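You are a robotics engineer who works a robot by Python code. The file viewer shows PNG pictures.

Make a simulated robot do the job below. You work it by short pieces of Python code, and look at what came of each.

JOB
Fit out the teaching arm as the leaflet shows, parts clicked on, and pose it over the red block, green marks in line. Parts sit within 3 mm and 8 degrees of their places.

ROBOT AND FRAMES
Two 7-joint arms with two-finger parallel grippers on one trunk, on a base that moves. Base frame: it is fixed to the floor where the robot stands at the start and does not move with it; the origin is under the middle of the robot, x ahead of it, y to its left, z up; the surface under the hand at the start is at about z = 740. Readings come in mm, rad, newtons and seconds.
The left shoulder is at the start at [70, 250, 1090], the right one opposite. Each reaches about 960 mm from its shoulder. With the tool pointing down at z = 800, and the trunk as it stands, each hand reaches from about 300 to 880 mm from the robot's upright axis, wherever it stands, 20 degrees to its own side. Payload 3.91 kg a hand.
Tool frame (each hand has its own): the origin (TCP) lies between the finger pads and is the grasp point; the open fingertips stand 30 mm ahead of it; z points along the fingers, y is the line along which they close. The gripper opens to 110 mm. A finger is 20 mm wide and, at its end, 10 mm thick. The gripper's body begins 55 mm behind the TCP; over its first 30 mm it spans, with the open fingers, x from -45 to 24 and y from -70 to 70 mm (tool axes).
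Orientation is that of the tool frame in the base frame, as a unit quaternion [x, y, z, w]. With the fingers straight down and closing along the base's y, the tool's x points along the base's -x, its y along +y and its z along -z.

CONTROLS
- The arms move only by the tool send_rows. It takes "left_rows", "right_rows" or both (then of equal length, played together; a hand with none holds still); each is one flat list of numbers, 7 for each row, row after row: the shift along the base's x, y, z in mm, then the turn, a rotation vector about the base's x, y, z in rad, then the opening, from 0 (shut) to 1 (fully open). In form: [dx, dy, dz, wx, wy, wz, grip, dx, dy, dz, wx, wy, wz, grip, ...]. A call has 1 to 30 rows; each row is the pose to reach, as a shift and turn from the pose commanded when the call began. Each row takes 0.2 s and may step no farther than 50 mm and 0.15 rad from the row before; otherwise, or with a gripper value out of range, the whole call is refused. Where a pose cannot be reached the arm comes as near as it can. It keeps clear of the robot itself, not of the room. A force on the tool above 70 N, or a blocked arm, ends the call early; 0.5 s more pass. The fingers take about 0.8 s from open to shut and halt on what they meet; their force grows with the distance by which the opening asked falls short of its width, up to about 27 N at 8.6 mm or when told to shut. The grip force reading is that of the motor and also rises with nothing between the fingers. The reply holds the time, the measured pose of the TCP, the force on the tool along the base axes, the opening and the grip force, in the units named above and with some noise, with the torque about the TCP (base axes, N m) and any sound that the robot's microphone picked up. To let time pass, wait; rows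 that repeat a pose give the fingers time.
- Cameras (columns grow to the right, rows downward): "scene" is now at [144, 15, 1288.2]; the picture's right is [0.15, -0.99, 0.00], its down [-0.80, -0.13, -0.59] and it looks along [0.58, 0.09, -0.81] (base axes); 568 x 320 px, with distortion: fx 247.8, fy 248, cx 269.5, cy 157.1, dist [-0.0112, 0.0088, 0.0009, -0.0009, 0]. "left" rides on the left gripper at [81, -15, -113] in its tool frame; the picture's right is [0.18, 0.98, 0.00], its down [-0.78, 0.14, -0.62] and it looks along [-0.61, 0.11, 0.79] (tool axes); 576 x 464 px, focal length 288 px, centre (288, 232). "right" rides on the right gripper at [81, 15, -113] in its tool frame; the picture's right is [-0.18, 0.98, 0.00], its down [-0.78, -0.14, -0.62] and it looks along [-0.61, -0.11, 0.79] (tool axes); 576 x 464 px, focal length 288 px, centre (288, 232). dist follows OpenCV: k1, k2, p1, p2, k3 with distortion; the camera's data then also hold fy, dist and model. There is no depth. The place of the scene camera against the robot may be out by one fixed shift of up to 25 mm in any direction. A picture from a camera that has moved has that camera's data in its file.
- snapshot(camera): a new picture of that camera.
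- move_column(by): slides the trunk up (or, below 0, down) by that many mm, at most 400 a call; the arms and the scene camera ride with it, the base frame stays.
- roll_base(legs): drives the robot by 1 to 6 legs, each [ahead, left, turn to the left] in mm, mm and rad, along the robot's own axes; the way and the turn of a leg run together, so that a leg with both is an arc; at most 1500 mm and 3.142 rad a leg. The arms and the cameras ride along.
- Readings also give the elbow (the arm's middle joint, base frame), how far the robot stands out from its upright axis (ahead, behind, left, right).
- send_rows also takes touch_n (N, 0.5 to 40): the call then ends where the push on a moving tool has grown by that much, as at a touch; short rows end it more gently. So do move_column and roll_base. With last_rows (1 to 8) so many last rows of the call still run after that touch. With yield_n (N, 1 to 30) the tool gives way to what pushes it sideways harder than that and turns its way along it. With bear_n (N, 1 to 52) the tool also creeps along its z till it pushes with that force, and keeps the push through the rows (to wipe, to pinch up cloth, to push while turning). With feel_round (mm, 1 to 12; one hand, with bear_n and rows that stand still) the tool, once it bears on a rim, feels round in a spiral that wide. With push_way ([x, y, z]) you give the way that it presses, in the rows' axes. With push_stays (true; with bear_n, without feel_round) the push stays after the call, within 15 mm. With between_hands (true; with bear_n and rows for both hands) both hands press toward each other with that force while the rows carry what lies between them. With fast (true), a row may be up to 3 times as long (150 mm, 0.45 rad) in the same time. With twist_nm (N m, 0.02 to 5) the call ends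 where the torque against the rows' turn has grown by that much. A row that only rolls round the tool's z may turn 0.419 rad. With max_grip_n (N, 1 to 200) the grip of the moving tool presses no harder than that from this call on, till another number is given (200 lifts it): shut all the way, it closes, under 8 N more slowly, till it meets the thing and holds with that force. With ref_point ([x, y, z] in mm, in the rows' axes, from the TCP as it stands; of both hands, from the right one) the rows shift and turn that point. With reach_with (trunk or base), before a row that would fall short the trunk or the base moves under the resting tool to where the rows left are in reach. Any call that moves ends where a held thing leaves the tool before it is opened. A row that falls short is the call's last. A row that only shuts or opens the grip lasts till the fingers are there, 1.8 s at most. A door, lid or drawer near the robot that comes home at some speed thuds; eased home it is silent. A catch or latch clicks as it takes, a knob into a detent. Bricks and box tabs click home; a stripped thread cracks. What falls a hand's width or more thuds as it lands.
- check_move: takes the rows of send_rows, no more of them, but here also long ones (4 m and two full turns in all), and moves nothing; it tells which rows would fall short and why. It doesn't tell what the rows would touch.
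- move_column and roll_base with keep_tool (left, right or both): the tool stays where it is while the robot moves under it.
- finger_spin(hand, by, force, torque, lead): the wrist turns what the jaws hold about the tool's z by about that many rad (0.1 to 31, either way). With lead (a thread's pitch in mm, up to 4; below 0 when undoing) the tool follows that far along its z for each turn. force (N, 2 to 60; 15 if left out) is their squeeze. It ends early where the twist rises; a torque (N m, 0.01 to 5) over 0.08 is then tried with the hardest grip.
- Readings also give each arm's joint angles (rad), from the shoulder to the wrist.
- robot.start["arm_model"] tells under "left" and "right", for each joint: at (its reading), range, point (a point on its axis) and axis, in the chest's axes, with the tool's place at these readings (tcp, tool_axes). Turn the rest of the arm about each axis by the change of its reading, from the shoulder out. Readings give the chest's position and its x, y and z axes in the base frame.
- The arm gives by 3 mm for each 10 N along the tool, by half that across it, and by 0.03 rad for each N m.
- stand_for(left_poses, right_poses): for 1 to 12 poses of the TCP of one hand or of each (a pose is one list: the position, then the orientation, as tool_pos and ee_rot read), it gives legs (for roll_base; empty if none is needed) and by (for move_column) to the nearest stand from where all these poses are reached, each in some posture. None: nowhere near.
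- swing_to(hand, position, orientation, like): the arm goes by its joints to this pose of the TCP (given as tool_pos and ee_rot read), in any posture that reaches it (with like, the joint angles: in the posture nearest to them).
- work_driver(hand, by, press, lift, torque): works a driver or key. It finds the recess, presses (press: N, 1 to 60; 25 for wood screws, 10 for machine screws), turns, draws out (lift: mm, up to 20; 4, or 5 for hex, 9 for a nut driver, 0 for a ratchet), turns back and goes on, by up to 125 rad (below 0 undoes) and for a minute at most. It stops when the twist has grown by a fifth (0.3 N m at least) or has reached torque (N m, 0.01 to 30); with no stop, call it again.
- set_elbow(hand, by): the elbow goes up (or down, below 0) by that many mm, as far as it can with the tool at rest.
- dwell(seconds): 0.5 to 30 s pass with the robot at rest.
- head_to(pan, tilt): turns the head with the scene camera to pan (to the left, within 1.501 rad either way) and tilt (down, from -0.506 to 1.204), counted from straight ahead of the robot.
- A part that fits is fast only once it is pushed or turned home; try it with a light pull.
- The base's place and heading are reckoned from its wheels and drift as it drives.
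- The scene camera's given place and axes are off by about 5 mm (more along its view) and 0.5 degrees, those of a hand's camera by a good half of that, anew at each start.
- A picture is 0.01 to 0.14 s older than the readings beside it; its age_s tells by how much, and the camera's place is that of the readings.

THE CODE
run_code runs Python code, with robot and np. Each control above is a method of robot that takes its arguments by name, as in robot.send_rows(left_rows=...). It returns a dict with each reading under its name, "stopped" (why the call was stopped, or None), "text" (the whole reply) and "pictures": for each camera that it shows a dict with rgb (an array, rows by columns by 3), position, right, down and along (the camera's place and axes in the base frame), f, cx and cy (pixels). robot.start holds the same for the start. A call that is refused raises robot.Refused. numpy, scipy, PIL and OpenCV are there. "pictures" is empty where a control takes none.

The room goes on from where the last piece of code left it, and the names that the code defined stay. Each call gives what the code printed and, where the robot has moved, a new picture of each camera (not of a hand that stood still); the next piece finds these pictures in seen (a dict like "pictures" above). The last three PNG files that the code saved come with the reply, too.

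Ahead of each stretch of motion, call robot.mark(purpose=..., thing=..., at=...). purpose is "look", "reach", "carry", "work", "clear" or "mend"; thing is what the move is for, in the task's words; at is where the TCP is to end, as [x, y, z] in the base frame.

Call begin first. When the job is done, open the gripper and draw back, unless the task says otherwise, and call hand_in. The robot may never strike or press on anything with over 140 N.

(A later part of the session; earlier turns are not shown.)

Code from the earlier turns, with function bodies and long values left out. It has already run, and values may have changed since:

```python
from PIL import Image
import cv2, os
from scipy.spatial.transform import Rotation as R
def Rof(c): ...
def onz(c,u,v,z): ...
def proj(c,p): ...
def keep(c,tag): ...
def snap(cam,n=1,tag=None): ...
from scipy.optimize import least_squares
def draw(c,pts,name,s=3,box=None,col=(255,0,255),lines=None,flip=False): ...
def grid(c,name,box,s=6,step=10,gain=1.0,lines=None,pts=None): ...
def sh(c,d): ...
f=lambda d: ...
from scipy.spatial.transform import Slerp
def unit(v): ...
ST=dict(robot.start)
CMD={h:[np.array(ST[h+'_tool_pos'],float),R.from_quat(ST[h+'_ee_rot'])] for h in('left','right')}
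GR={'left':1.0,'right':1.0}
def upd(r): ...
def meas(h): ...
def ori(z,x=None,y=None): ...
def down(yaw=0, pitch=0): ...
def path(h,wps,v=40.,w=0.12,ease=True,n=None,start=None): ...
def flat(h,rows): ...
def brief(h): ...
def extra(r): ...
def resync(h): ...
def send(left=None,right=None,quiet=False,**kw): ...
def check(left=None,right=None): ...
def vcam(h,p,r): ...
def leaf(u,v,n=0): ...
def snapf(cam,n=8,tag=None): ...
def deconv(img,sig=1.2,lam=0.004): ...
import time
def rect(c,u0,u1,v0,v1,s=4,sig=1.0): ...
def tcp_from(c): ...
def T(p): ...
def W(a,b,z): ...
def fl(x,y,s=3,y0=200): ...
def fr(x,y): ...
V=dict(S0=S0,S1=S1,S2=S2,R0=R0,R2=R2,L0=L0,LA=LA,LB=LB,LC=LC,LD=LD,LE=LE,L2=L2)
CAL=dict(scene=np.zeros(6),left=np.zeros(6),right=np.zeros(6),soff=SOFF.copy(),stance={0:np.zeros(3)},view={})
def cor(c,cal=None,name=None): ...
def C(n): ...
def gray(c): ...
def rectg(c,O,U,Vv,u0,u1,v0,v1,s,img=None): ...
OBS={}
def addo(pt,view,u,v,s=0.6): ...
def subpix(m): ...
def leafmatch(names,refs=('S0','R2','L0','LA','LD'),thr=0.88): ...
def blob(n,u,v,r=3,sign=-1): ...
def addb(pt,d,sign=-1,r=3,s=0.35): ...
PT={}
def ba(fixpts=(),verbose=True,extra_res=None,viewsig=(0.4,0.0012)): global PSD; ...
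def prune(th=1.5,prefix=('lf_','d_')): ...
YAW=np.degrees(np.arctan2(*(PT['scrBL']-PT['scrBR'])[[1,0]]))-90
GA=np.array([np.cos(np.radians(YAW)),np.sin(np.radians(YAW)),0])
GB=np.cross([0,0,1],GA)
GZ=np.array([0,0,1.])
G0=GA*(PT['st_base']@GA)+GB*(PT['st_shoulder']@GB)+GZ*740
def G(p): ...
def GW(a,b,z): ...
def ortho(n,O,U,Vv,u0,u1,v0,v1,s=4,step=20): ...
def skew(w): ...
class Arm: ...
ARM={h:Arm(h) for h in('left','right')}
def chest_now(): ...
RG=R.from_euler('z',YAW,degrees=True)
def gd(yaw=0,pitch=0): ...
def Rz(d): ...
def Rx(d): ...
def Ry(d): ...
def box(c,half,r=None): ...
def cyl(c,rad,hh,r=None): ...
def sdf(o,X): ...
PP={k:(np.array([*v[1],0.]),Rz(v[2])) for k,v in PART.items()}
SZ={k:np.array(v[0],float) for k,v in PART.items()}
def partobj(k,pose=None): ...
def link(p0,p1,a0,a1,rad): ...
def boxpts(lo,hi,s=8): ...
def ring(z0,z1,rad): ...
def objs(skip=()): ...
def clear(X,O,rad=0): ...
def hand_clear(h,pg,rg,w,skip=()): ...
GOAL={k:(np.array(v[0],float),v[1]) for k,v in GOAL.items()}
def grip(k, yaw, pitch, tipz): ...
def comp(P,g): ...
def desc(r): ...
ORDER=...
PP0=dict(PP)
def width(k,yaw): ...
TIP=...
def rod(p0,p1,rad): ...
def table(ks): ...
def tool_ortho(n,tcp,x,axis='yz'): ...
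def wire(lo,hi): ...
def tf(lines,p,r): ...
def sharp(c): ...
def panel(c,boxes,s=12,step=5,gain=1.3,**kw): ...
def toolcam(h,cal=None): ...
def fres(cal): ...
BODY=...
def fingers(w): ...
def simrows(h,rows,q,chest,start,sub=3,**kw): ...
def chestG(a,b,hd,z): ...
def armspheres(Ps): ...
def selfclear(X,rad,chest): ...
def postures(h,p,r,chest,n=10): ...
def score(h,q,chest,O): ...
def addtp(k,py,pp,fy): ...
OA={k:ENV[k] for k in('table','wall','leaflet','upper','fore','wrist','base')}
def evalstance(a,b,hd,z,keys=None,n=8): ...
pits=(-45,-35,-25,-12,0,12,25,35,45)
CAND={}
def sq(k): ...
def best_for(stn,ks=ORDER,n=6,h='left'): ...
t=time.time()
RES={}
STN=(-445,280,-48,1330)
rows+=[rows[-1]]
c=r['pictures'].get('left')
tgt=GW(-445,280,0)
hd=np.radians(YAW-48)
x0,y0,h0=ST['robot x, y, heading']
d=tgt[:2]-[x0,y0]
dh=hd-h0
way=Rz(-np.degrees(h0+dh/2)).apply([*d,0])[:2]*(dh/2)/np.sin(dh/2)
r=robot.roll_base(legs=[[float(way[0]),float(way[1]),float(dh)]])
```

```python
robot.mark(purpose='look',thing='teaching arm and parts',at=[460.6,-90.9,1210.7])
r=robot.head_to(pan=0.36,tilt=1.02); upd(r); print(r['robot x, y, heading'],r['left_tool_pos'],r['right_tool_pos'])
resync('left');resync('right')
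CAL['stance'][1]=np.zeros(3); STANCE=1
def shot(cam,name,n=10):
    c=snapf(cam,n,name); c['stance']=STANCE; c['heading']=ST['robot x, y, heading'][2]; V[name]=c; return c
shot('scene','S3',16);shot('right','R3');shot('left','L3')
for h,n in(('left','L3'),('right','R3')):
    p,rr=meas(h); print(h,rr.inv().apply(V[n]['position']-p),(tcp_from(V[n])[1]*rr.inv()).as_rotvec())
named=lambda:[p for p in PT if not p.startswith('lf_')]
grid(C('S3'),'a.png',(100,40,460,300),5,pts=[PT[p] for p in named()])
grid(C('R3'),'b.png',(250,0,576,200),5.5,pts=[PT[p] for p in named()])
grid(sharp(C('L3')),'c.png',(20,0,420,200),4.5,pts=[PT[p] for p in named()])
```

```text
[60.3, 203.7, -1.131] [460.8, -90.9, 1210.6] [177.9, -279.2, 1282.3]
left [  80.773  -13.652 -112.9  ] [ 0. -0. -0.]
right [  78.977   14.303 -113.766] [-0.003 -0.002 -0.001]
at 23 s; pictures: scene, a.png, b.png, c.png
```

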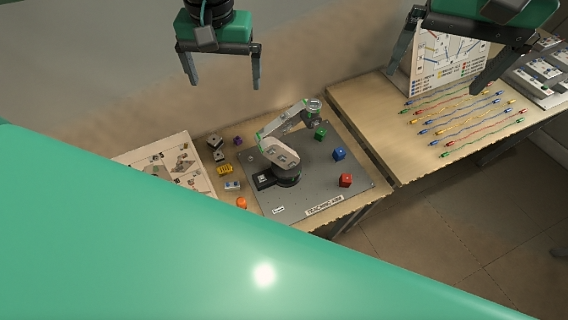

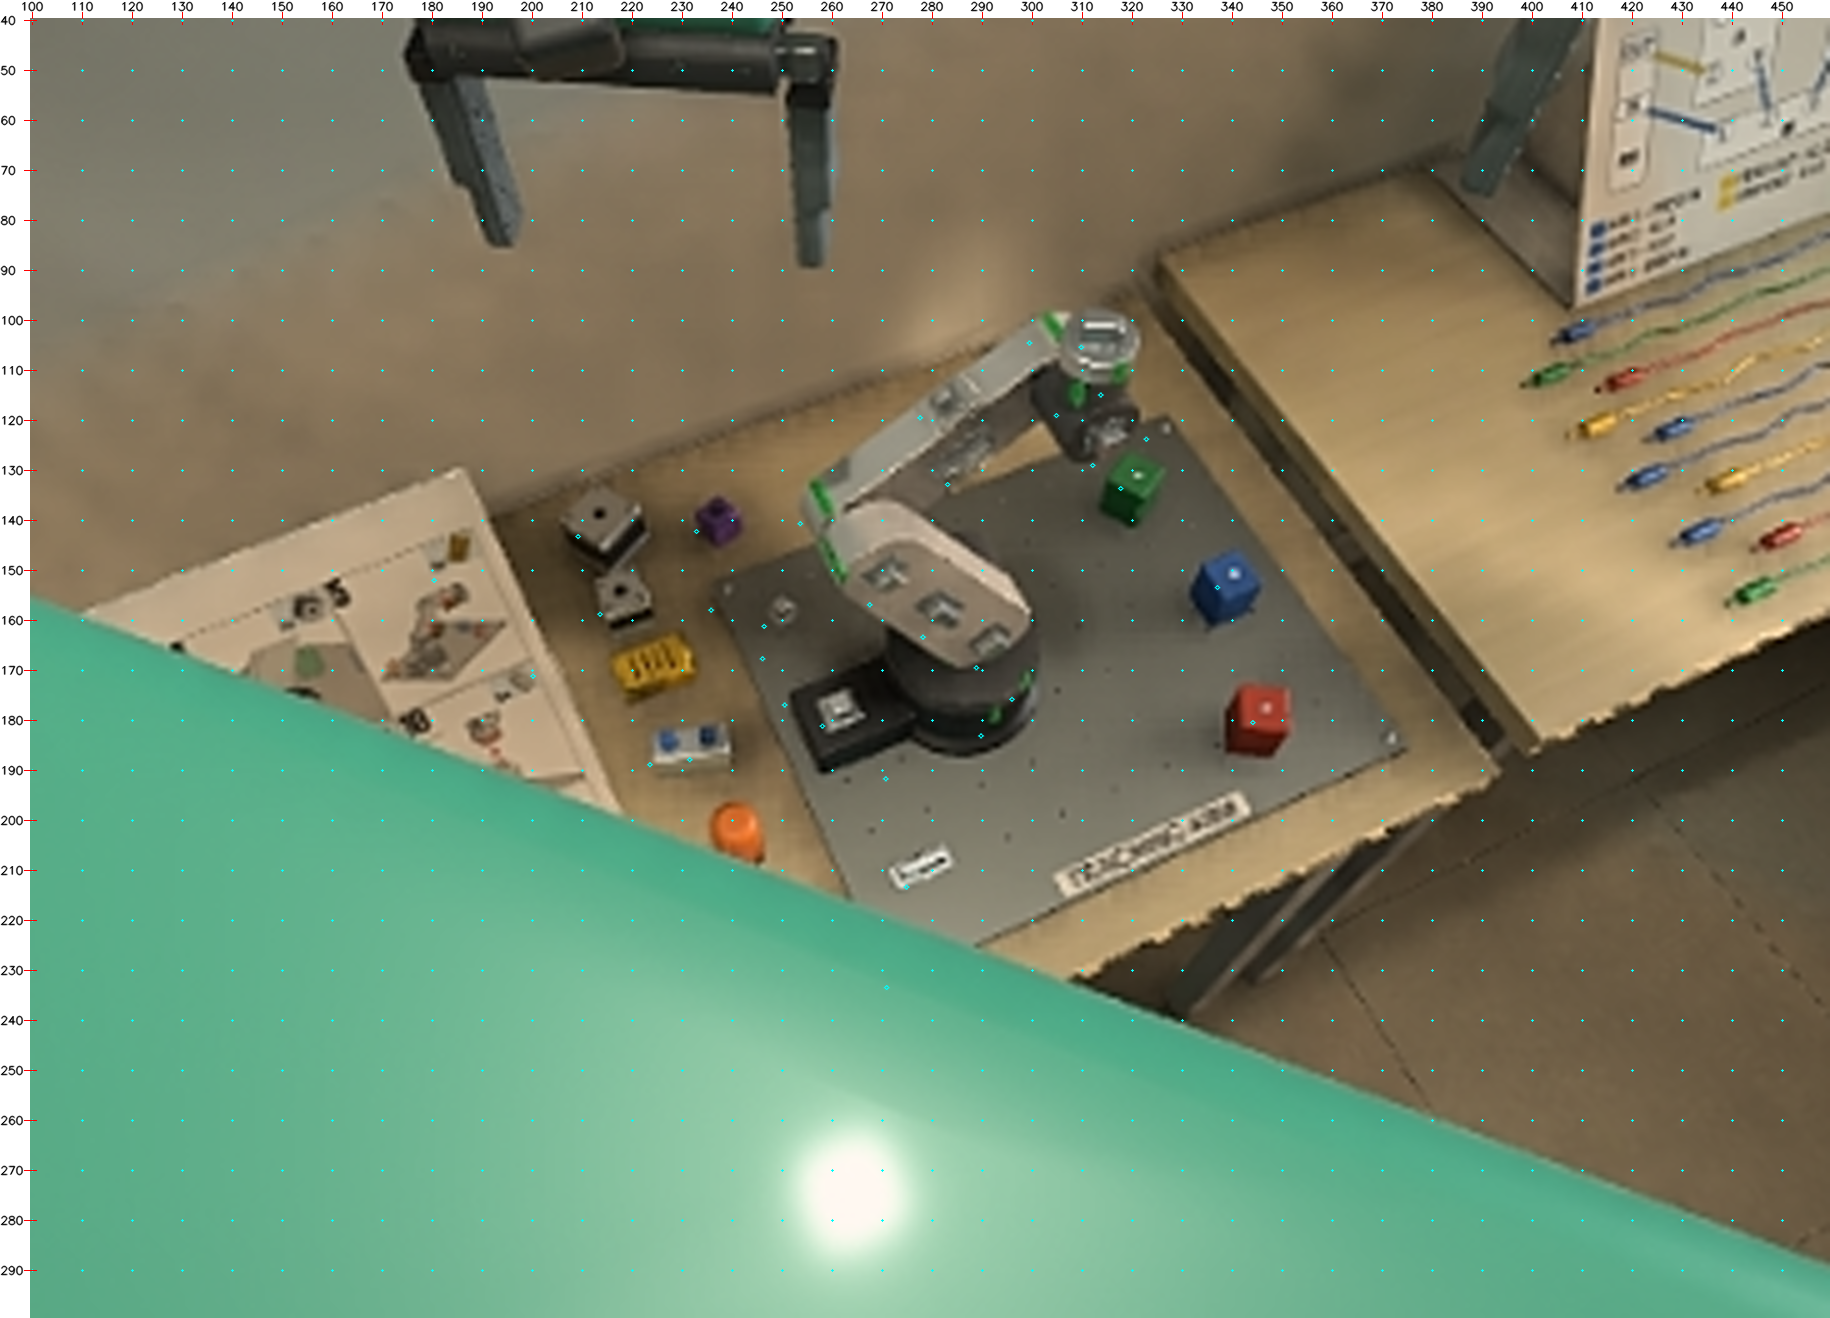

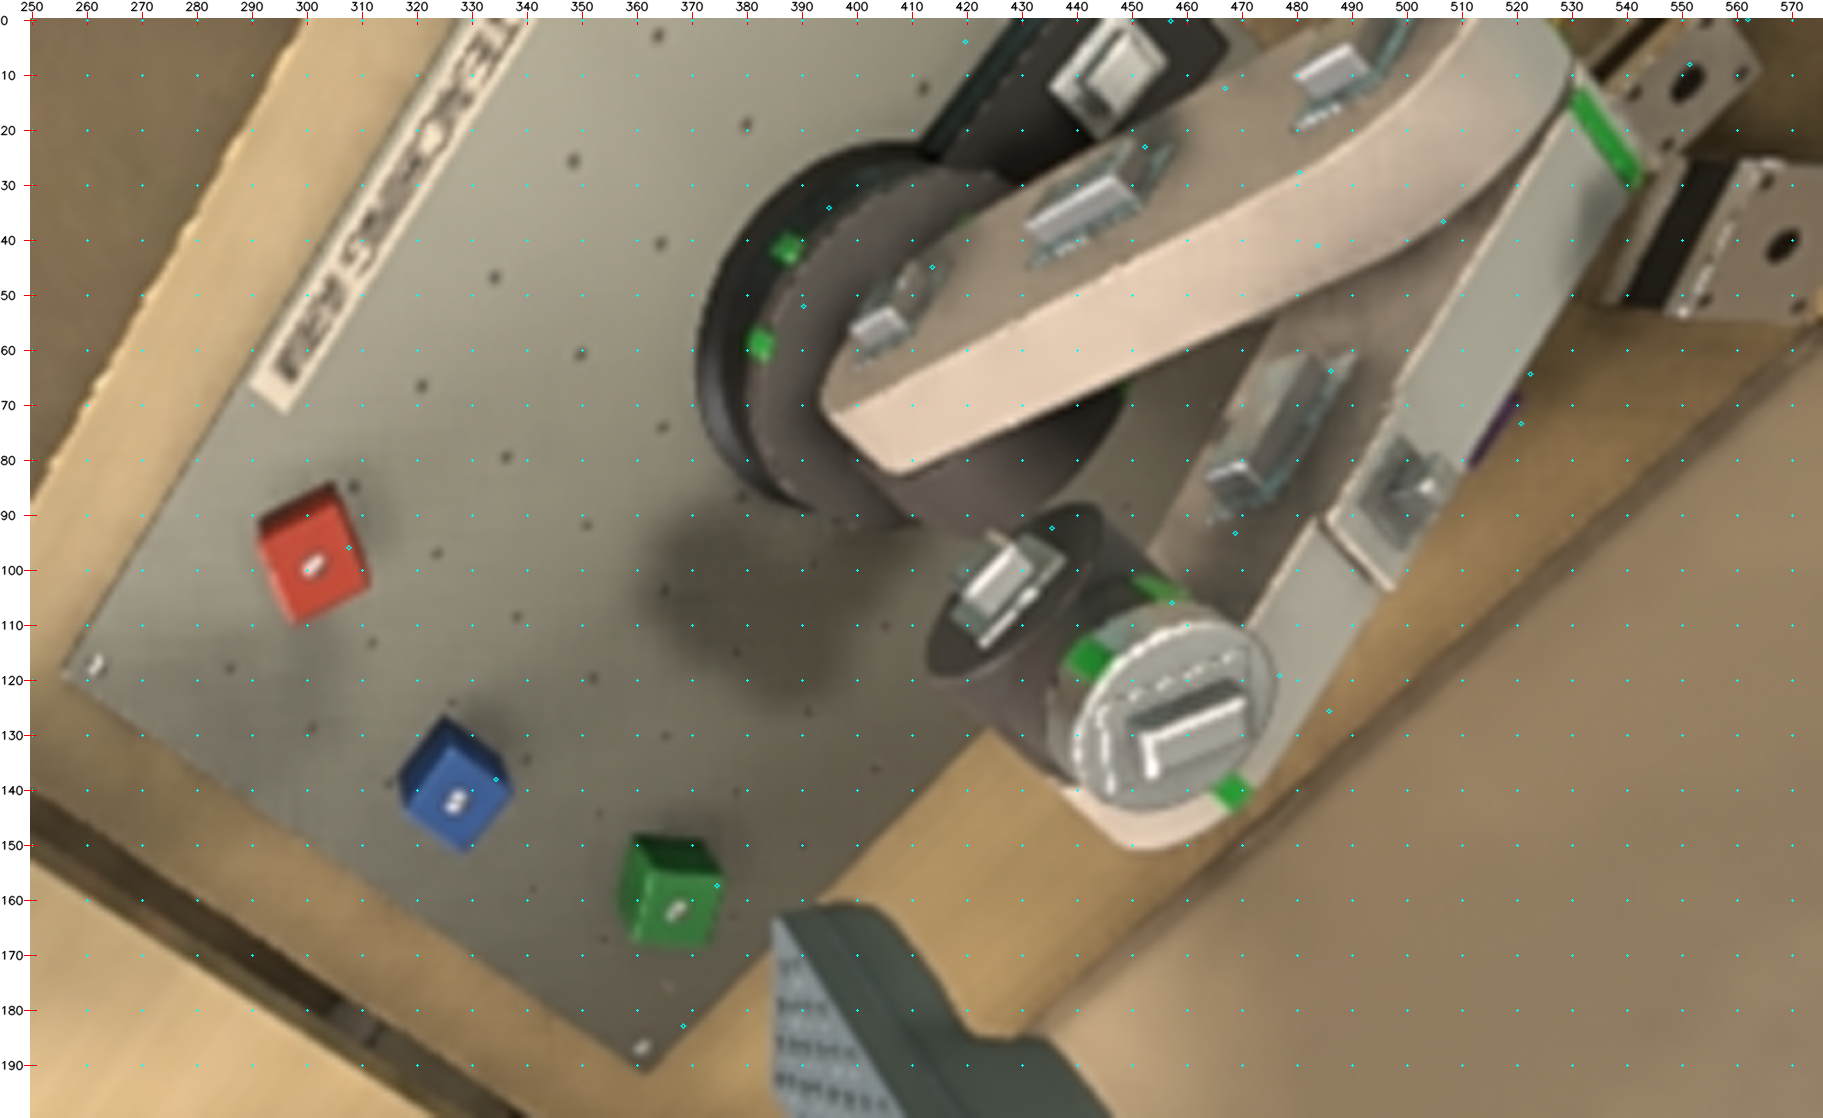

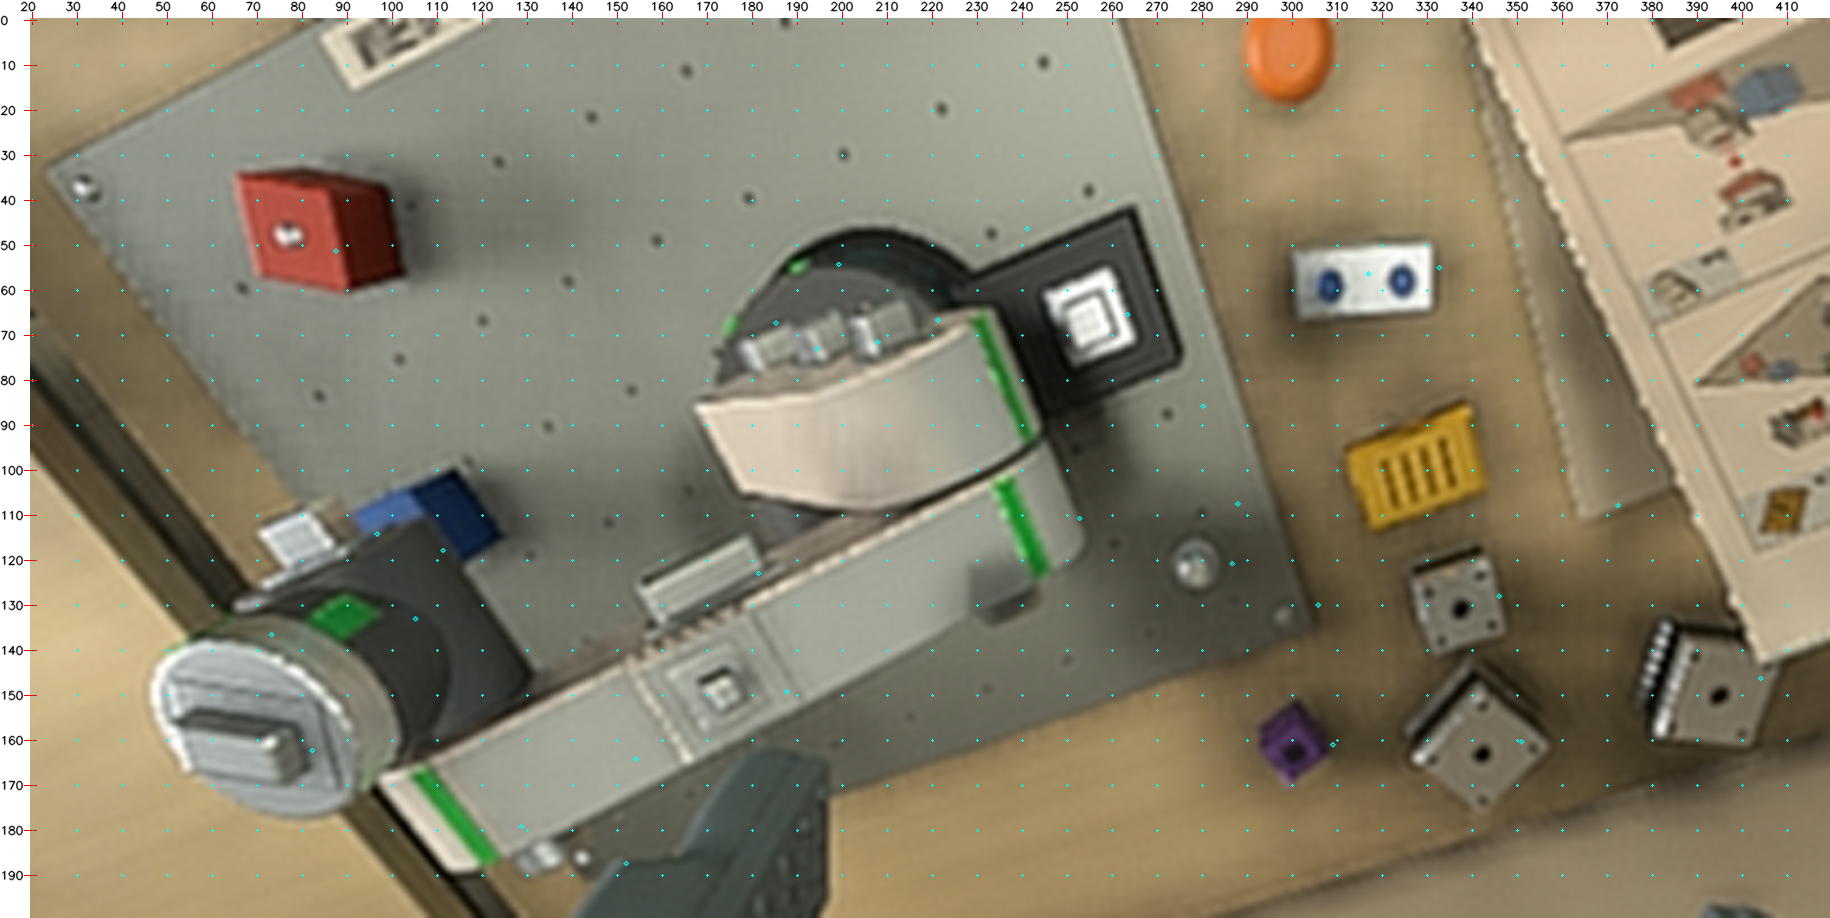

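```python
for i in range(3):
    r=robot.dwell(seconds=0.5); upd(r); o=[]
    for h in('left','right'):
        c=robot.snapshot(camera=h)['pictures'][h]; p,rr=meas(h); o+=[p,c['position'],rr.inv().apply(c['position']-p)]
    print(*[x.round(1) for x in o])
for h in seen: print(h,seen[h]['position'])
addb('mA',dict(L3=(395,150)))
addb('mB',dict(S3=(213.4,138.7,2),R3=(568.4,41,4),L3=(342.2,163)))
addb('mS1',dict(S3=(217.5,154.1,2),R3=(551,11.4,4),L3=(337.4,130.8)))
addb('purp',dict(S3=(237,137.8,0),L3=(300.4,162.6,3)))
addb('scrBL',dict(S3=(239.2,153.8,0),L3=(297.8,132.2,0)))
addb('scrBR',dict(S3=(326.8,121.6,0),R3=(361,186.8,0),L3=(142.4,186,0)))
addb('scrFR',dict(S3=(371.9,183.5,0),R3=(261.6,117,0),L3=(32,37.3,0)))
addb('greenscr',dict(S3=(321,131,0),R3=(367.2,161.8,0)))
addb('bluescr',dict(S3=(340.3,150.7,0),R3=(327,142,0)))
addb('redscr',dict(S3=(346.8,177.5,0),R3=(301.3,99.2,0),L3=(77,47.7,0)))
addb('btn1',dict(S3=(227.2,183.8,0),L3=(324.5,58,0)))
addb('btn2',dict(S3=(235,182.6,0),L3=(308.2,59,0)))
addb('footR',dict(L3=(364.5,111.3,0)))
addb('d_a',dict(L3=(233.2,47.5)),-1,2,.4); addb('d_c',dict(L3=(272.2,87.3)),-1,2,.4)
addb('gm_elbF',dict(S3=(257.8,135.2,0),R3=(536.3,21.2,0),L3=(239.8,112.5,0)))
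addb('gm_wrF',dict(S3=(304,101.3,0),L3=(113.8,176.8,0)))
addb('gm_baseFix',dict(S3=(292.4,178.8,0),R3=(387.3,41.5,0),L3=(190,54.6,0)))
addb('gm_baseTur',dict(S3=(298.8,171.7,0),R3=(382.5,59,0),L3=(175.3,68,0)))
addb('gm_rollFix',dict(S3=(309,114.5,0),L3=(89.4,132.4,0)))
addb('gm_rollFl',dict(S3=(317.6,110.6,0),R3=(442.4,116.4,0)))
addb('st_base',dict(S3=(261.5,176.8,0),R3=(449,9.2,0),L3=(254.8,66.5,0)))
addb('st_beacon',dict(S3=(250.3,157.6,0),L3=(278,121.5,0)))
addb('st_flange',dict(S3=(313.6,101,0),R3=(461.5,131,0),L3=(65.5,162.5,0)))
addb('st_purple',dict(L3=(173,149.4,0),R3=(503.5,85.5,0)))
CAL['stance'][1]=np.array([0,15,0.])
ba(extra_res=fres,verbose=False); print(CAL['stance'])
RL={}; leafmatch(['S0','S1','S2','R0','R2','L0','LA','LB','LC','LD','LE','L2','L3','S3']); 
for p in list(PT):
    if p.startswith('lf_'): del PT[p]
print([n for n in('L3','S3')],[sum(n in o for o in OBS.values()) for n in('L3','S3')])
```

```text
[ 460.8  -90.9 1210.6] [ 398.   -38.2 1323.5] [  80.8  -13.6 -112.9] [ 177.9 -279.2 1282.3] [ 157.  -202.2 1396.4] [  79.    14.3 -113.8]
[ 460.8  -90.9 1210.6] [ 398.   -38.2 1323.5] [  80.8  -13.6 -112.9] [ 177.9 -279.2 1282.3] [ 157.  -202.2 1396.5] [  79.    14.3 -113.9]
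[ 460.8  -90.9 1210.6] [ 398.   -38.2 1323.5] [  80.8  -13.6 -112.9] [ 177.9 -279.2 1282.3] [ 157.  -202.2 1396.5] [  79.    14.3 -113.9]
scene [ 141.9   97.9 1531.5]
right [ 157.  -202.2 1396.4]
left [ 398.   -38.3 1323.5]
{0: array([0., 0., 0.]), 1: array([ 5.549, 13.634,  0.019])}
['L3', 'S3'] [51, 36]
at 24 s; pictures: scene
```

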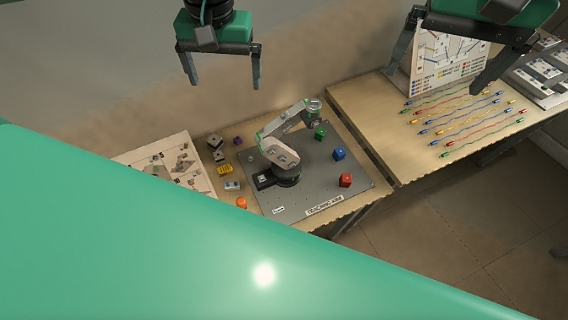

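```python
for p in list(OBS):
    if p.startswith('lf_'): del OBS[p]
leafmatch(['S0','S1','S2','R0','R2','L0','LA','LB','LC','LD','LE','L2','L3','S3'])
# plate dots, found automatically
def dots(n,r=2.0):
    c=C(n); g=cv2.cvtColor(V[n]['flt'],cv2.COLOR_RGB2GRAY); k=0
    for i in range(-3,5):
        for j in range(-6,4):
            p=GW(5+40*i,21.5+40*j,6.5); 
            if (p-c['position'])@c['along']<30: continue
            u,v=proj(c,p)
            if not(6<u<g.shape[1]-6 and 6<v<g.shape[0]-6): continue
            sc=c['f']/((p-c['position'])@c['along']); rr=max(1.5,1.6*sc+(1.0 if c['cam']=='left' else .4))
            u2,v2=blob(n,u,v,rr,-1)
            x,y=int(round(u2)),int(round(v2)); K=int(rr+3)
            if not(K<x<g.shape[1]-K-1 and K<y<g.shape[0]-K-1): continue
            pt=g[y-K:y+K+1,x-K:x+K+1]; Y,X=np.mgrid[-K:K+1,-K:K+1]; rim=pt[np.hypot(X,Y)>rr+1]
            con=np.median(rim)-g[y-1:y+2,x-1:x+2].min()
            if np.hypot(u2-u,v2-v)<max(1.8,2*sc) and con>9 and rim.std()<con*0.22 and 55<np.median(rim):
                addo(f'd_{i}_{j}',n,u2,v2,.4);k+=1
    return k
for p in('d_a','d_c','d_d'): OBS.pop(p,None);PT.pop(p,None)
print({n:dots(n) for n in('S0','S1','S2','S3','R0','R2','R3','L3')})
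VS=(0.6,0.0015)
ba(extra_res=fres,verbose=False,viewsig=VS);prune(1.2);ba(extra_res=fres,verbose=False,viewsig=VS)
print({k:CAL[k].round(4) for k in('left','right')},CAL['stance'][1],[(n,CAL['view'][n].round(3)) for n in('L3','R3','S3')])
D=[(int(p.split('_')[1]),int(p.split('_')[2]),PT[p]) for p in PT if p.startswith('d_') and len(OBS[p])>=3]
Am=np.array([[1,i,j] for i,j,p in D]);X=np.array([p for i,j,p in D]);co=np.linalg.lstsq(Am,X,rcond=None)[0];print(len(D),G(co[0]),co[1]@np.array([GA,GB,GZ]).T,co[2]@np.array([GA,GB,GZ]).T,(X-Am@co).std(0))
for p in PT:
    if not p.startswith(('lf_','d_')): print(p,G(PT[p]).round(1),PSD[p].round(1),round(max(float(np.linalg.norm(proj(C(n),PT[p])-o[:2])) for n,o in OBS[p].items()),1))
```

```text
{'S0': 21, 'S1': 17, 'S2': 11, 'S3': 7, 'R0': 3, 'R2': 14, 'R3': 20, 'L3': 18}
pruned 1
{'left': array([-3.59 , -1.824, -3.582,  0.003, -0.002,  0.   ]), 'right': array([ 0.936, -1.689,  0.096,  0.001,  0.003, -0.001])} [ 5.64  13.302  0.02 ] [('L3', array([-0.412,  0.841,  1.399, -0.   , -0.   , -0.   ])), ('R3', array([ 0.598, -0.452, -0.056,  0.001,  0.   ,  0.   ])), ('S3', array([ 0.428,  1.329, -0.748, -0.005,  0.001, -0.001]))]
19 [ 6.157 19.697  6.974] [39.869  0.051  0.436] [ 0.071 40.018  0.029] [0.269 0.255 0.762]
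mA [224.6 288.8  41. ] [0.7 0.5 0.9] 0.3
mB [216.8 185.8  40.9] [0.8 0.5 0.9] 0.3
mS1 [153.4 192.3  32.8] [0.7 0.5 0.9] 0.2
purp [195.8 105.   24.3] [0.9 0.7 1.3] 0.2
scrBL [138.4 118.1   7.7] [1.5 0.8 3. ] 0.5
scrBR [ 137.6 -249.3    7.5] [1.3 2.  2.7] 0.6
scrFL [-158.7  119.     8.9] [ 3.1  1.  11.9] 0.2
greenscr [  82.2 -184.3   48. ] [1.2 1.7 2.6] 0.5
bluescr [ -19.8 -200.9   48.2] [1.5 2.5 3.8] 0.2
redscr [-116.7 -164.3   48.2] [1.  1.4 2.3] 0.5
btn1 [ 28.7 199.5  37.1] [1.  0.7 3. ] 0.4
btn2 [ 21.5 174.7  36.8] [0.9 0.7 3. ] 0.4
footR [145.6 251.1   1.5] [0.8 0.6 1.5] 0.8
gm_elbF [ 15.   85.7 256.9] [0.6 0.5 1. ] 0.7
gm_wrF [ 14.2 -39.8 329.2] [0.7 1.4 2.1] 1.8
gm_baseFix [-49.1  -0.9  48.5] [1.  0.9 2.4] 0.6
gm_baseTur [-41.5 -26.   66.3] [1.  1.  2.4] 1.1
gm_rollFix [-29.2 -28.8 331.2] [0.8 0.9 1. ] 0.7
gm_rollFl [-37.5 -45.3 346.5] [1.  0.9 1. ] 1.0
st_wrist [-43.4 -45.2 301.4] [2.2 2.4 2.6] 1.1
st_base [ 1.1 89.2 48.5] [0.8 0.6 2. ] 0.9
st_beacon [105.9  89.2  12.8] [1.4 1.  3.3] 1.3
st_purple [ 15.4  17.7 304. ] [0.7 0.7 1. ] 1.8
st_flange [-18.3 -43.7 359.9] [0.8 0.8 0.9] 1.1
st_elbow [-32.6  69.  237. ] [3.  1.5 4. ] 1.6
st_cov1 [-30.1  35.6 174.2] [3.4 2.2 5.5] 0.8
st_shoulder [-31.6  -1.9 110.4] [3.7 3.  7.3] 0.9
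st_cov2 [ -2.9  11.  269.3] [2.7 2.  3. ] 0.9
st_box [-104.6   79.1   -0.2] [ 3.7  1.7 11.4] 0.3
scrFR [-158.3 -249.2    7.2] [1.5 2.1 3.6] 0.4
at 24 s; pictures: none, as the robot has not moved
```

```python
G0=G0+GA*1.1+GB*(-1.8)
def _st():
    s=CAL['stance'][STANCE]; return R.from_euler('z',s[2]),np.array([450.,-100,0]),np.array([s[0],s[1],0])
def g2o(p,r=None):
    Z,o,t=_st(); q=Z.inv().apply(GW(*p)-o-t)+o
    return q if r is None else (q,Z.inv()*RG*r)
def o2g(p,r=None):
    Z,o,t=_st(); q=G(Z.apply(np.array(p,float)-o)+o+t)
    return q if r is None else (q,RG.inv()*Z*r)
def chest_g():
    p,M=chest_now(); u,_,vt=np.linalg.svd(M); p,r=o2g(p,R.from_matrix(u@vt)); return p,r.as_matrix()
def cur(h): return (*o2g(*CMD[h]),GR[h])
def gpath(h,wps,start=None,**kw): return path(h,wps,start=start or cur(h),**kw)
def orows(rows): return [(*g2o(p,r),g) for p,r,g in rows]
def Cg(n):
    c=dict(C(n)); M=RG.inv().as_matrix()@Rof(c); c.update(position=G(c['position']),right=M[:,0],down=M[:,1],along=M[:,2]); return c
def true_tool(n):
    c=Cg(n); tc=toolcam(c['cam']); r=R.from_matrix(Rof(c)@Rof(tc).T); return c['position']-r.apply(tc['position']),r
HELD={'left':None,'right':None}
def partpts(k):
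    s=SZ[k]
    if k.startswith(('cap','beacon')): return np.array([[s[0]/2*np.cos(t),s[0]/2*np.sin(t),z] for z in np.linspace(0,s[2],4) for t in np.arange(0,6.28,.3)])
    return boxpts((-s[0]/2,-s[1]/2,0),(s[0]/2,s[1]/2,s[2]),7)
def other_obs(h):
    o='right' if h=='left' else 'left'; x,M,Ps,As=ARM[o].fk(ST[o+'_joint angles'],chest_g()); p,r,_=cur(o)
    return [rod(Ps[1],Ps[3],62),rod(Ps[3],Ps[5],55),rod(p+r.apply([0,0,-225]),p+r.apply([0,0,-107]),48),box(p+r.apply([-9,0,-81]),[36,70,26],r),box(p+r.apply([84,15 if o=='right' else -15,-122]),[20,17,20],r),box(p+r.apply([0,0,-12]),[10,GR[o]*55+14,42],r)]
def sim(h,rows,skip=(),held=None,q=None,start=None,chest=None,show=1,other=True):
    ch=chest or chest_g(); q=np.array(ST[h+'_joint angles']) if q is None else q; st=start or cur(h)
    O=objs(tuple(skip)+((held[0],) if held else ()))
    if other: O['other']=other_obs(h)
    worst={}; p0,r0=st[:2]; qs=[]
    for i,(p,r,g) in enumerate(rows):
        line={}
        for t in(.5,1.):
            pp=p0+(p-p0)*t; rr=R.from_rotvec((r*r0.inv()).as_rotvec()*t)*r0
            q,e=ARM[h].ik(pp,rr,q,ch); x,M,Ps,As=ARM[h].fk(q,ch); X,rad=armspheres(Ps)
            jm=np.minimum(q-ARM[h].lim[:,0],ARM[h].lim[:,1]-q)
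            w=g*110 if not held else held[3]
            c=dict(body=clear(pp+rr.apply(BODY[h]),O),fing=clear(pp+rr.apply(fingers(w)),O),arm=clear(X,O,rad),own=(round(min(selfclear(X[4:],rad[4:],ch),selfclear(x+BODY[h][::7]@M.T,0,ch))),''),joint=(round(float(jm.min()),2),int(jm.argmin())+1),ik=(-round(e*300,1),''))
            if held: c['part']=clear(pp+rr.apply(held[1]+held[2].apply(partpts(held[0]))),O)
            for k,v in c.items():
                if k not in worst or v[0]<worst[k][0]: worst[k]=(*v,i)
                if k not in line or v[0]<line[k][0]: line[k]=v
        if show>1: print(i,p.round(0),' '.join('%s %s %s'%(k,*v) for k,v in line.items() if k not in('ik','own')),Ps[3].round(0))
        p0,r0=p,r; qs.append(q)
    if show: print(len(rows),'rows',' | '.join('%s %s %s @%d'%(k,*v) for k,v in worst.items()),'\n   q',q.round(2),'elbow',Ps[3].round(0))
    return q,worst
def inv(P): return -P[1].inv().apply(P[0]),P[1].inv()
def heldof(k,g,w): i=inv(g); return (k,i[0],i[1],w)
def back(P,d): return P[0]-P[1].apply([0,0,d]),P[1]
def up(P,d,v=(0,0,1)): return P[0]+np.array(v,float)*d,P[1]
# ---- outline fitting
from scipy.ndimage import map_coordinates
from scipy.spatial import ConvexHull
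def chroma(c,kind):
    im=(deconv(c['flt'],.7,.003) if c['cam']=='left' else c['flt']).astype(np.float32)+1; r,g,b=im[...,0],im[...,1],im[...,2]
    return dict(orange=(r-1.45*g)/(r+g+b+60),red=(r-1.45*g)/(r+g+b+60),blue=(b-r)/(r+g+b+60),yellow=(r+g-3*b)/(r+g+b+60),purple=(b+.5*r-1.5*g)/(r+g+b+60),white=(b-.7*r)/255.,gray=(r+g+b)/765,green=(g-.5*(r+b))/(r+g+b+60))[kind]
def outline_fit(model,x0,sig,views,kind,span=4.,it=6,mincon=0.04,show=True,cams=None):
    x0=np.array(x0,float);x=x0.copy();sig=np.array(sig,float); cs=cams or {n:Cg(n) for n in views}; ch={n:chroma(cs[n],kind) for n in cs}
    for k in range(it):
        E=[]
        for n,c in cs.items():
            X=model(x); q=proj(c,X); hv=ConvexHull(q).vertices; sp=max(2.,span*(0.7**k))
            for i,j in zip(hv,np.roll(hv,-1)):
                L=np.linalg.norm(q[j]-q[i]); 
                if L<1e-3: continue
                nr=np.array([q[j][1]-q[i][1],q[i][0]-q[j][0]])/L; m=max(1,int(L/1.5))
                for t in (np.arange(m)+.5)/m:
                    u=q[i]*(1-t)+q[j]*t; s=np.arange(-sp-1.5,sp+1.51,.25); pts=u+s[:,None]*nr
                    if pts.min()<1 or pts[:,0].max()>ch[n].shape[1]-2 or pts[:,1].max()>ch[n].shape[0]-2: continue
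                    v=map_coordinates(ch[n],[pts[:,1],pts[:,0]],order=1); d=v[:-8]-v[8:]; b=np.argmax(d)
                    if d[b]<mincon or b in(0,len(d)-1): continue
                    w=np.clip(d-.6*d[b],0,None)*(np.abs(np.arange(len(d))-b)<7); s0=(w*s[4:-4]).sum()/w.sum()
                    E.append((n,i,j,t,nr,u+s0*nr,min(1,L/m/1.5)))
        def res(x):
            X=model(x); Q={n:proj(c,X) for n,c in cs.items()}
            return np.r_[[((Q[n][i]*(1-t)+Q[n][j]*t-e)@nr)/.5*np.sqrt(w)*.5 for n,i,j,t,nr,e,w in E],(x-x0)/sig]
        s=least_squares(res,x,loss='soft_l1',f_scale=.5); x=s.x
    if show: print('fit',x.round(2),'n',{n:sum(e[0]==n for e in E) for n in cs},'med %.2f px'%np.median(np.abs(s.fun[:len(E)])))
    return x
def cylv(rad,z0,z1,n=24,bev=0): 
    t=np.arange(n)*2*np.pi/n; rs=[(rad,z0),(rad,z1-bev)]+([(rad-bev*.3,z1-bev*.3),(rad-bev,z1)] if bev else [])
    return np.vstack([np.c_[r_*np.cos(t),r_*np.sin(t),np.full(n,z)] for r_,z in rs])
def boxv(sx,sy,z0,z1): return np.array([[x*sx/2,y*sy/2,z] for x in(-1,1) for y in(-1,1) for z in(z0,z1)])
def hull_lines(c,X):
    hv=ConvexHull(proj(c,X)).vertices; return [(X[i],X[j]) for i,j in zip(hv,np.roll(hv,-1))]
def show(views,center,rad,lines=None,hull=None,name='a.png',size=440,gain=1.2,cols=4,pts=None):
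    ims=[]
    for n in views:
        c=Cg(n) if isinstance(n,str) else n; q=proj(c,center); sc=c['f']/((np.array(center)-c['position'])@c['along']); h=max(int(rad*sc),8)
        img=deconv(c['flt'],1.0,.003) if c['cam']=='left' else c['rgb']; s=size/(2*h)
        Mx=np.array([[s,0,size/2-s*q[0]],[0,s,size/2-s*q[1]]]); im=cv2.warpAffine(img,Mx,(size,size),flags=cv2.INTER_CUBIC)
        im=np.ascontiguousarray((255*(im/255.)**(1/gain)).astype(np.uint8)); f=lambda p:tuple(int(round(v*16)) for v in Mx@np.r_[proj(c,p),1])
        for a,b in list(lines or [])+sum([hull_lines(c,X) for X in (hull or [])],[]): cv2.line(im,f(a),f(b),(255,0,255),1,cv2.LINE_AA,4)
        for p in (pts or []): cv2.circle(im,f(p),40,(0,255,255),1,cv2.LINE_AA,4)
        cv2.putText(im,n if isinstance(n,str) else '',(4,14),0,.5,(255,255,0),1,cv2.LINE_AA); ims.append(im)
    while len(ims)%cols and len(ims)>cols: ims.append(np.zeros_like(ims[0]))
    out=np.vstack([np.hstack(ims[i:i+cols]) for i in range(0,len(ims),cols)])
    if name: Image.fromarray(out).save(name)
    else: return out
bm=lambda x:cylv(x[2],x[3],x[4],bev=4)+[x[0],x[1],0]
xb=outline_fit(bm,[-49,184,15.5,6,50],[9,9,3,4,8],['S0','S1','S2','L3','R0'],'orange')
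show(['S0','S1','S2','L3'],[-49,184,25],45,hull=[bm(xb)])
def place(X,P): return P[0]+P[1].apply(X)
def wires(sx,sy,z0,z1,P): return tf(wire((-sx/2,-sy/2,z0),(sx/2,sy/2,z1)),*P)
xm=lambda x:place(boxv(x[3],x[4],0,x[5]),(np.array([x[0],x[1],0]),Rz(x[2])))
xx=outline_fit(xm,[24,189,-16,20,50,30],[3,3,3,3,3,4],['S0','S1','S2','S3','L3','R0','R2'],'white',3)
show(['S0','S1','S2','S3','L3','R0','R2'],[24,189,15],40,lines=wires(xx[3],xx[4],0,xx[5],(np.array([xx[0],xx[1],0]),Rz(xx[2]))),name='b.png')
```

```text
fit [-49.91 183.1   14.92   0.18  52.16] n {'S0': 38, 'S1': 40, 'S2': 30, 'L3': 22, 'R0': 20} med 0.12 px
fit [ 25.21 190.23 -16.04  19.04  45.49  28.09] n {'S0': 23, 'S1': 23, 'S2': 19, 'S3': 21, 'L3': 50, 'R0': 78, 'R2': 48} med 0.21 px
at 24 s; pictures: a.png, b.png
```

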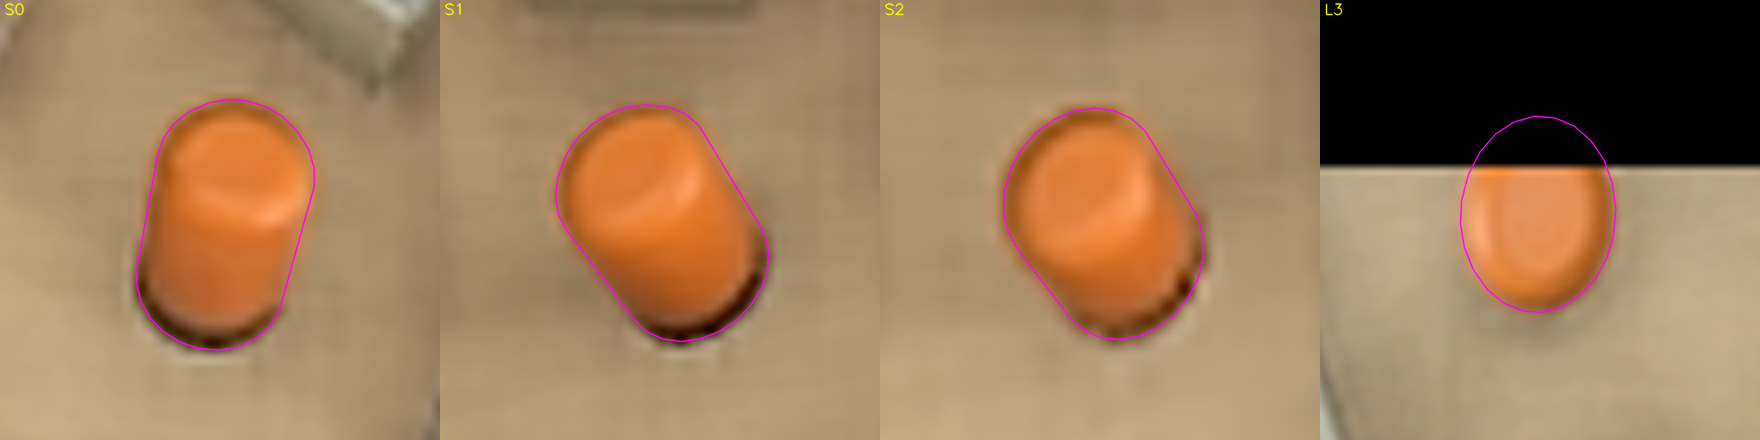

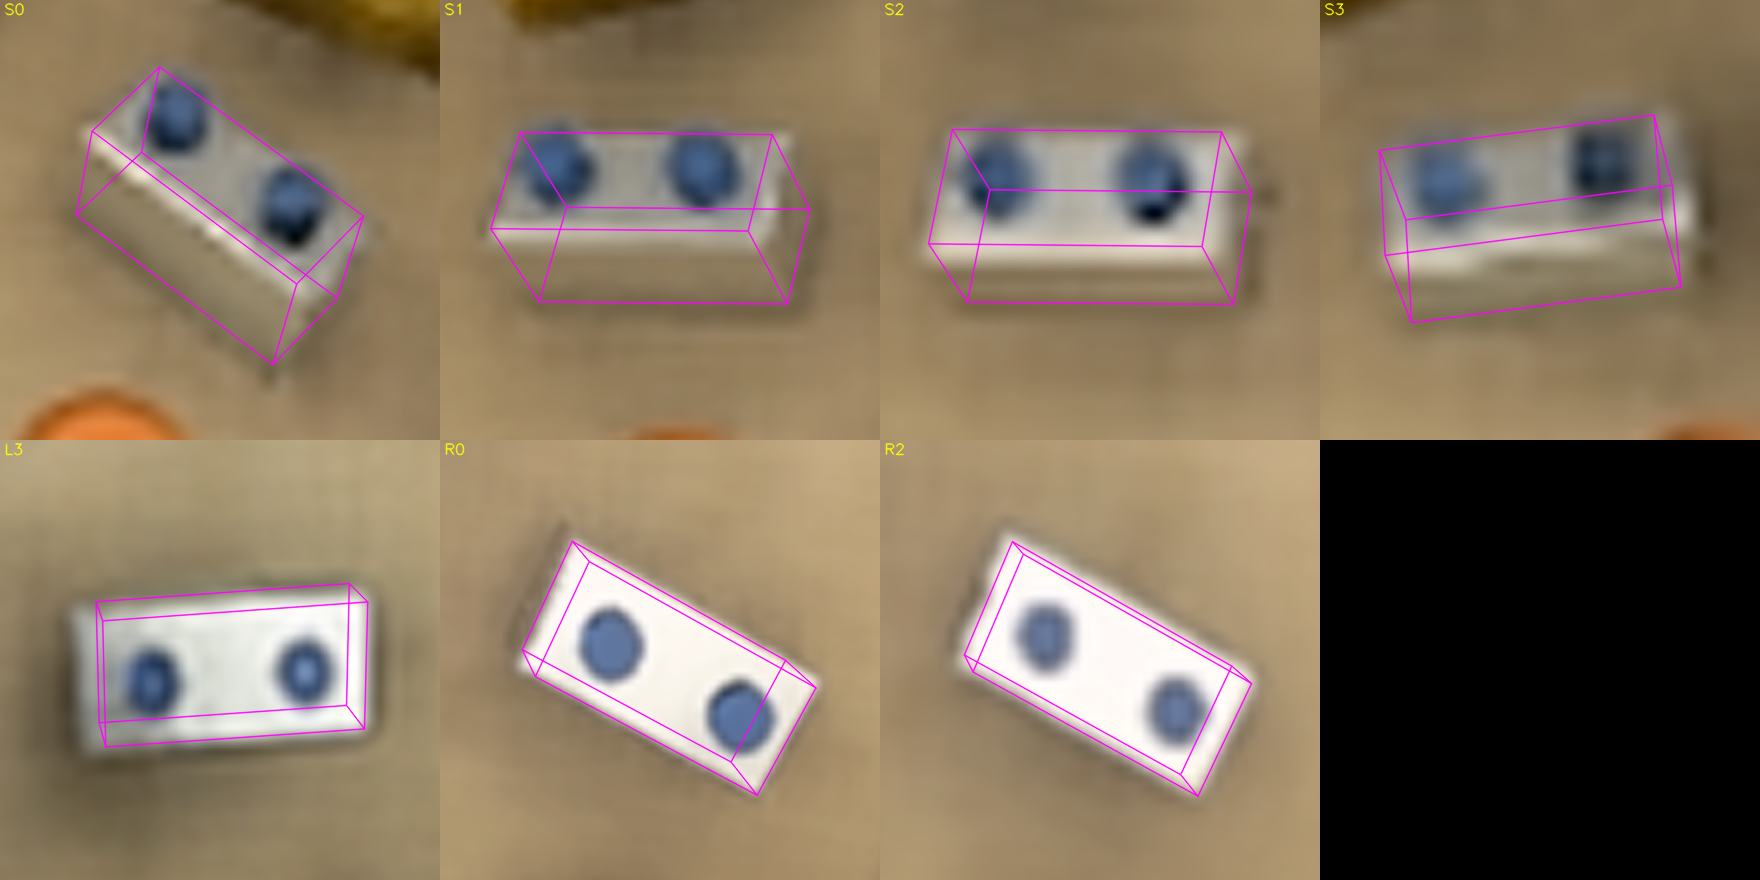

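```python
PP['beacon']=(np.array([-49.9,183.1,0]),Rz(0));SZ['beacon']=np.array([30,30,52.])
PP['box']=(np.array([24,188.9,0]),Rz(-16.2));SZ['box']=np.array([22,50,37.])
GOAL['beacon']=(np.array([104.8,91,7.5]),Rz(0))
print(cur('left')[0],cur('left')[1].apply([1,0,0]))
for py,pit,fy in((-30,12,-60),(-45,15,-75),(-20,15,-80),(-45,0,-45)):
    print(py,pit,fy)
    g=grip('beacon',py,pit,18); Pk=comp(PP['beacon'],g)
    rows=gpath('left',[(*back(Pk,130),.6),(*back(Pk,50),.5),(*Pk,.5)]); q,_=sim('left',rows,skip=('beacon',))
    Pg=(GOAL['beacon'][0],Rz(fy-py)); Pf=comp(Pg,g); st=(*Pk,0)
    r2=gpath('left',[up(Pk,65),(np.array([60,165,Pk[0][2]+65]),Slerp([0,1],R.concatenate([Pk[1],Pf[1]]))(.6)),(Pf[0]+[0,25,50],Pf[1]),up(Pf,14),Pf],start=st)
    q2,_=sim('left',r2[1:-1],held=heldof('beacon',g,30),q=q,start=r2[0])
```

```text
[ 26.599 141.626 470.6  ] [-0.869  0.494  0.   ]
-30 12 -60
13 rows body 29.2 leaflet @12 | fing 18.0 table @12 | arm 44.2 leaflet @12 | own 128  @8 | joint 0.0 4 @4 | ik -0.4  @4 
   q [ 1.01  0.78 -2.08  2.03  0.47 -1.13  1.98] elbow [136. 426. 431.]
8 rows body 8.9 leaflet @3 | fing 31.7 plate @7 | arm 22.0 fore @7 | own 153  @0 | joint 0.33 4 @0 | ik -0.1  @1 | part 13.7 plate @7 
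   q [ 1.3   0.75 -2.17  1.69  0.95 -0.72  1.06] elbow [162. 388. 507.]
-45 15 -75
13 rows body 29.5 leaflet @12 | fing 18.0 table @12 | arm 51.4 wall @7 | own 135  @8 | joint 0.0 4 @3 | ik -12.8  @4 
   q [ 1.32  0.57 -2.54  2.05  0.34 -0.95  2.18] elbow [151. 325. 497.]
8 rows body -1.9 leaflet @5 | fing 31.7 plate @7 | arm 26.2 leaflet @4 | own 159  @0 | joint 0.0 3 @1 | ik -0.0  @0 | part 13.7 plate @7 
   q [ 1.51  0.61 -2.54  1.69  0.87 -0.43  1.1 ] elbow [164. 331. 564.]
-20 15 -80
13 rows body 27.5 leaflet @12 | fing 18.0 table @12 | arm 52.6 wall @3 | own 112  @8 | joint 0.0 4 @3 | ik -4.9  @4 
   q [ 1.34  0.48 -2.57  2.03  0.47 -1.03  2.61] elbow [141. 288. 500.]
12 rows body -2.4 leaflet @9 | fing 32.3 plate @11 | arm 24.3 leaflet @8 | own 146  @0 | joint 0.0 3 @0 | ik -0.1  @1 | part 14.3 plate @11 
   q [ 1.52  0.62 -2.54  1.69  0.92 -0.4   0.97] elbow [164. 333. 564.]
-45 0 -45
13 rows body 28.5 leaflet @12 | fing 18.0 table @12 | arm 32.7 leaflet @12 | own 187  @7 | joint 0.12 4 @4 | ik -0.1  @12 
   q [ 0.98  0.81 -1.96  1.96  0.78 -1.06  1.45] elbow [135. 440. 431.]
8 rows body 14.5 fore @3 | fing 31.5 plate @7 | arm 25.0 fore @7 | own 188  @0 | joint 0.4 4 @0 | ik -0.0  @0 | part 13.5 plate @7 
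   q [ 1.14  0.74 -1.87  1.57  1.19 -1.    0.99] elbow [150. 395. 464.]
at 24 s; pictures: none, as the robot has not moved
```

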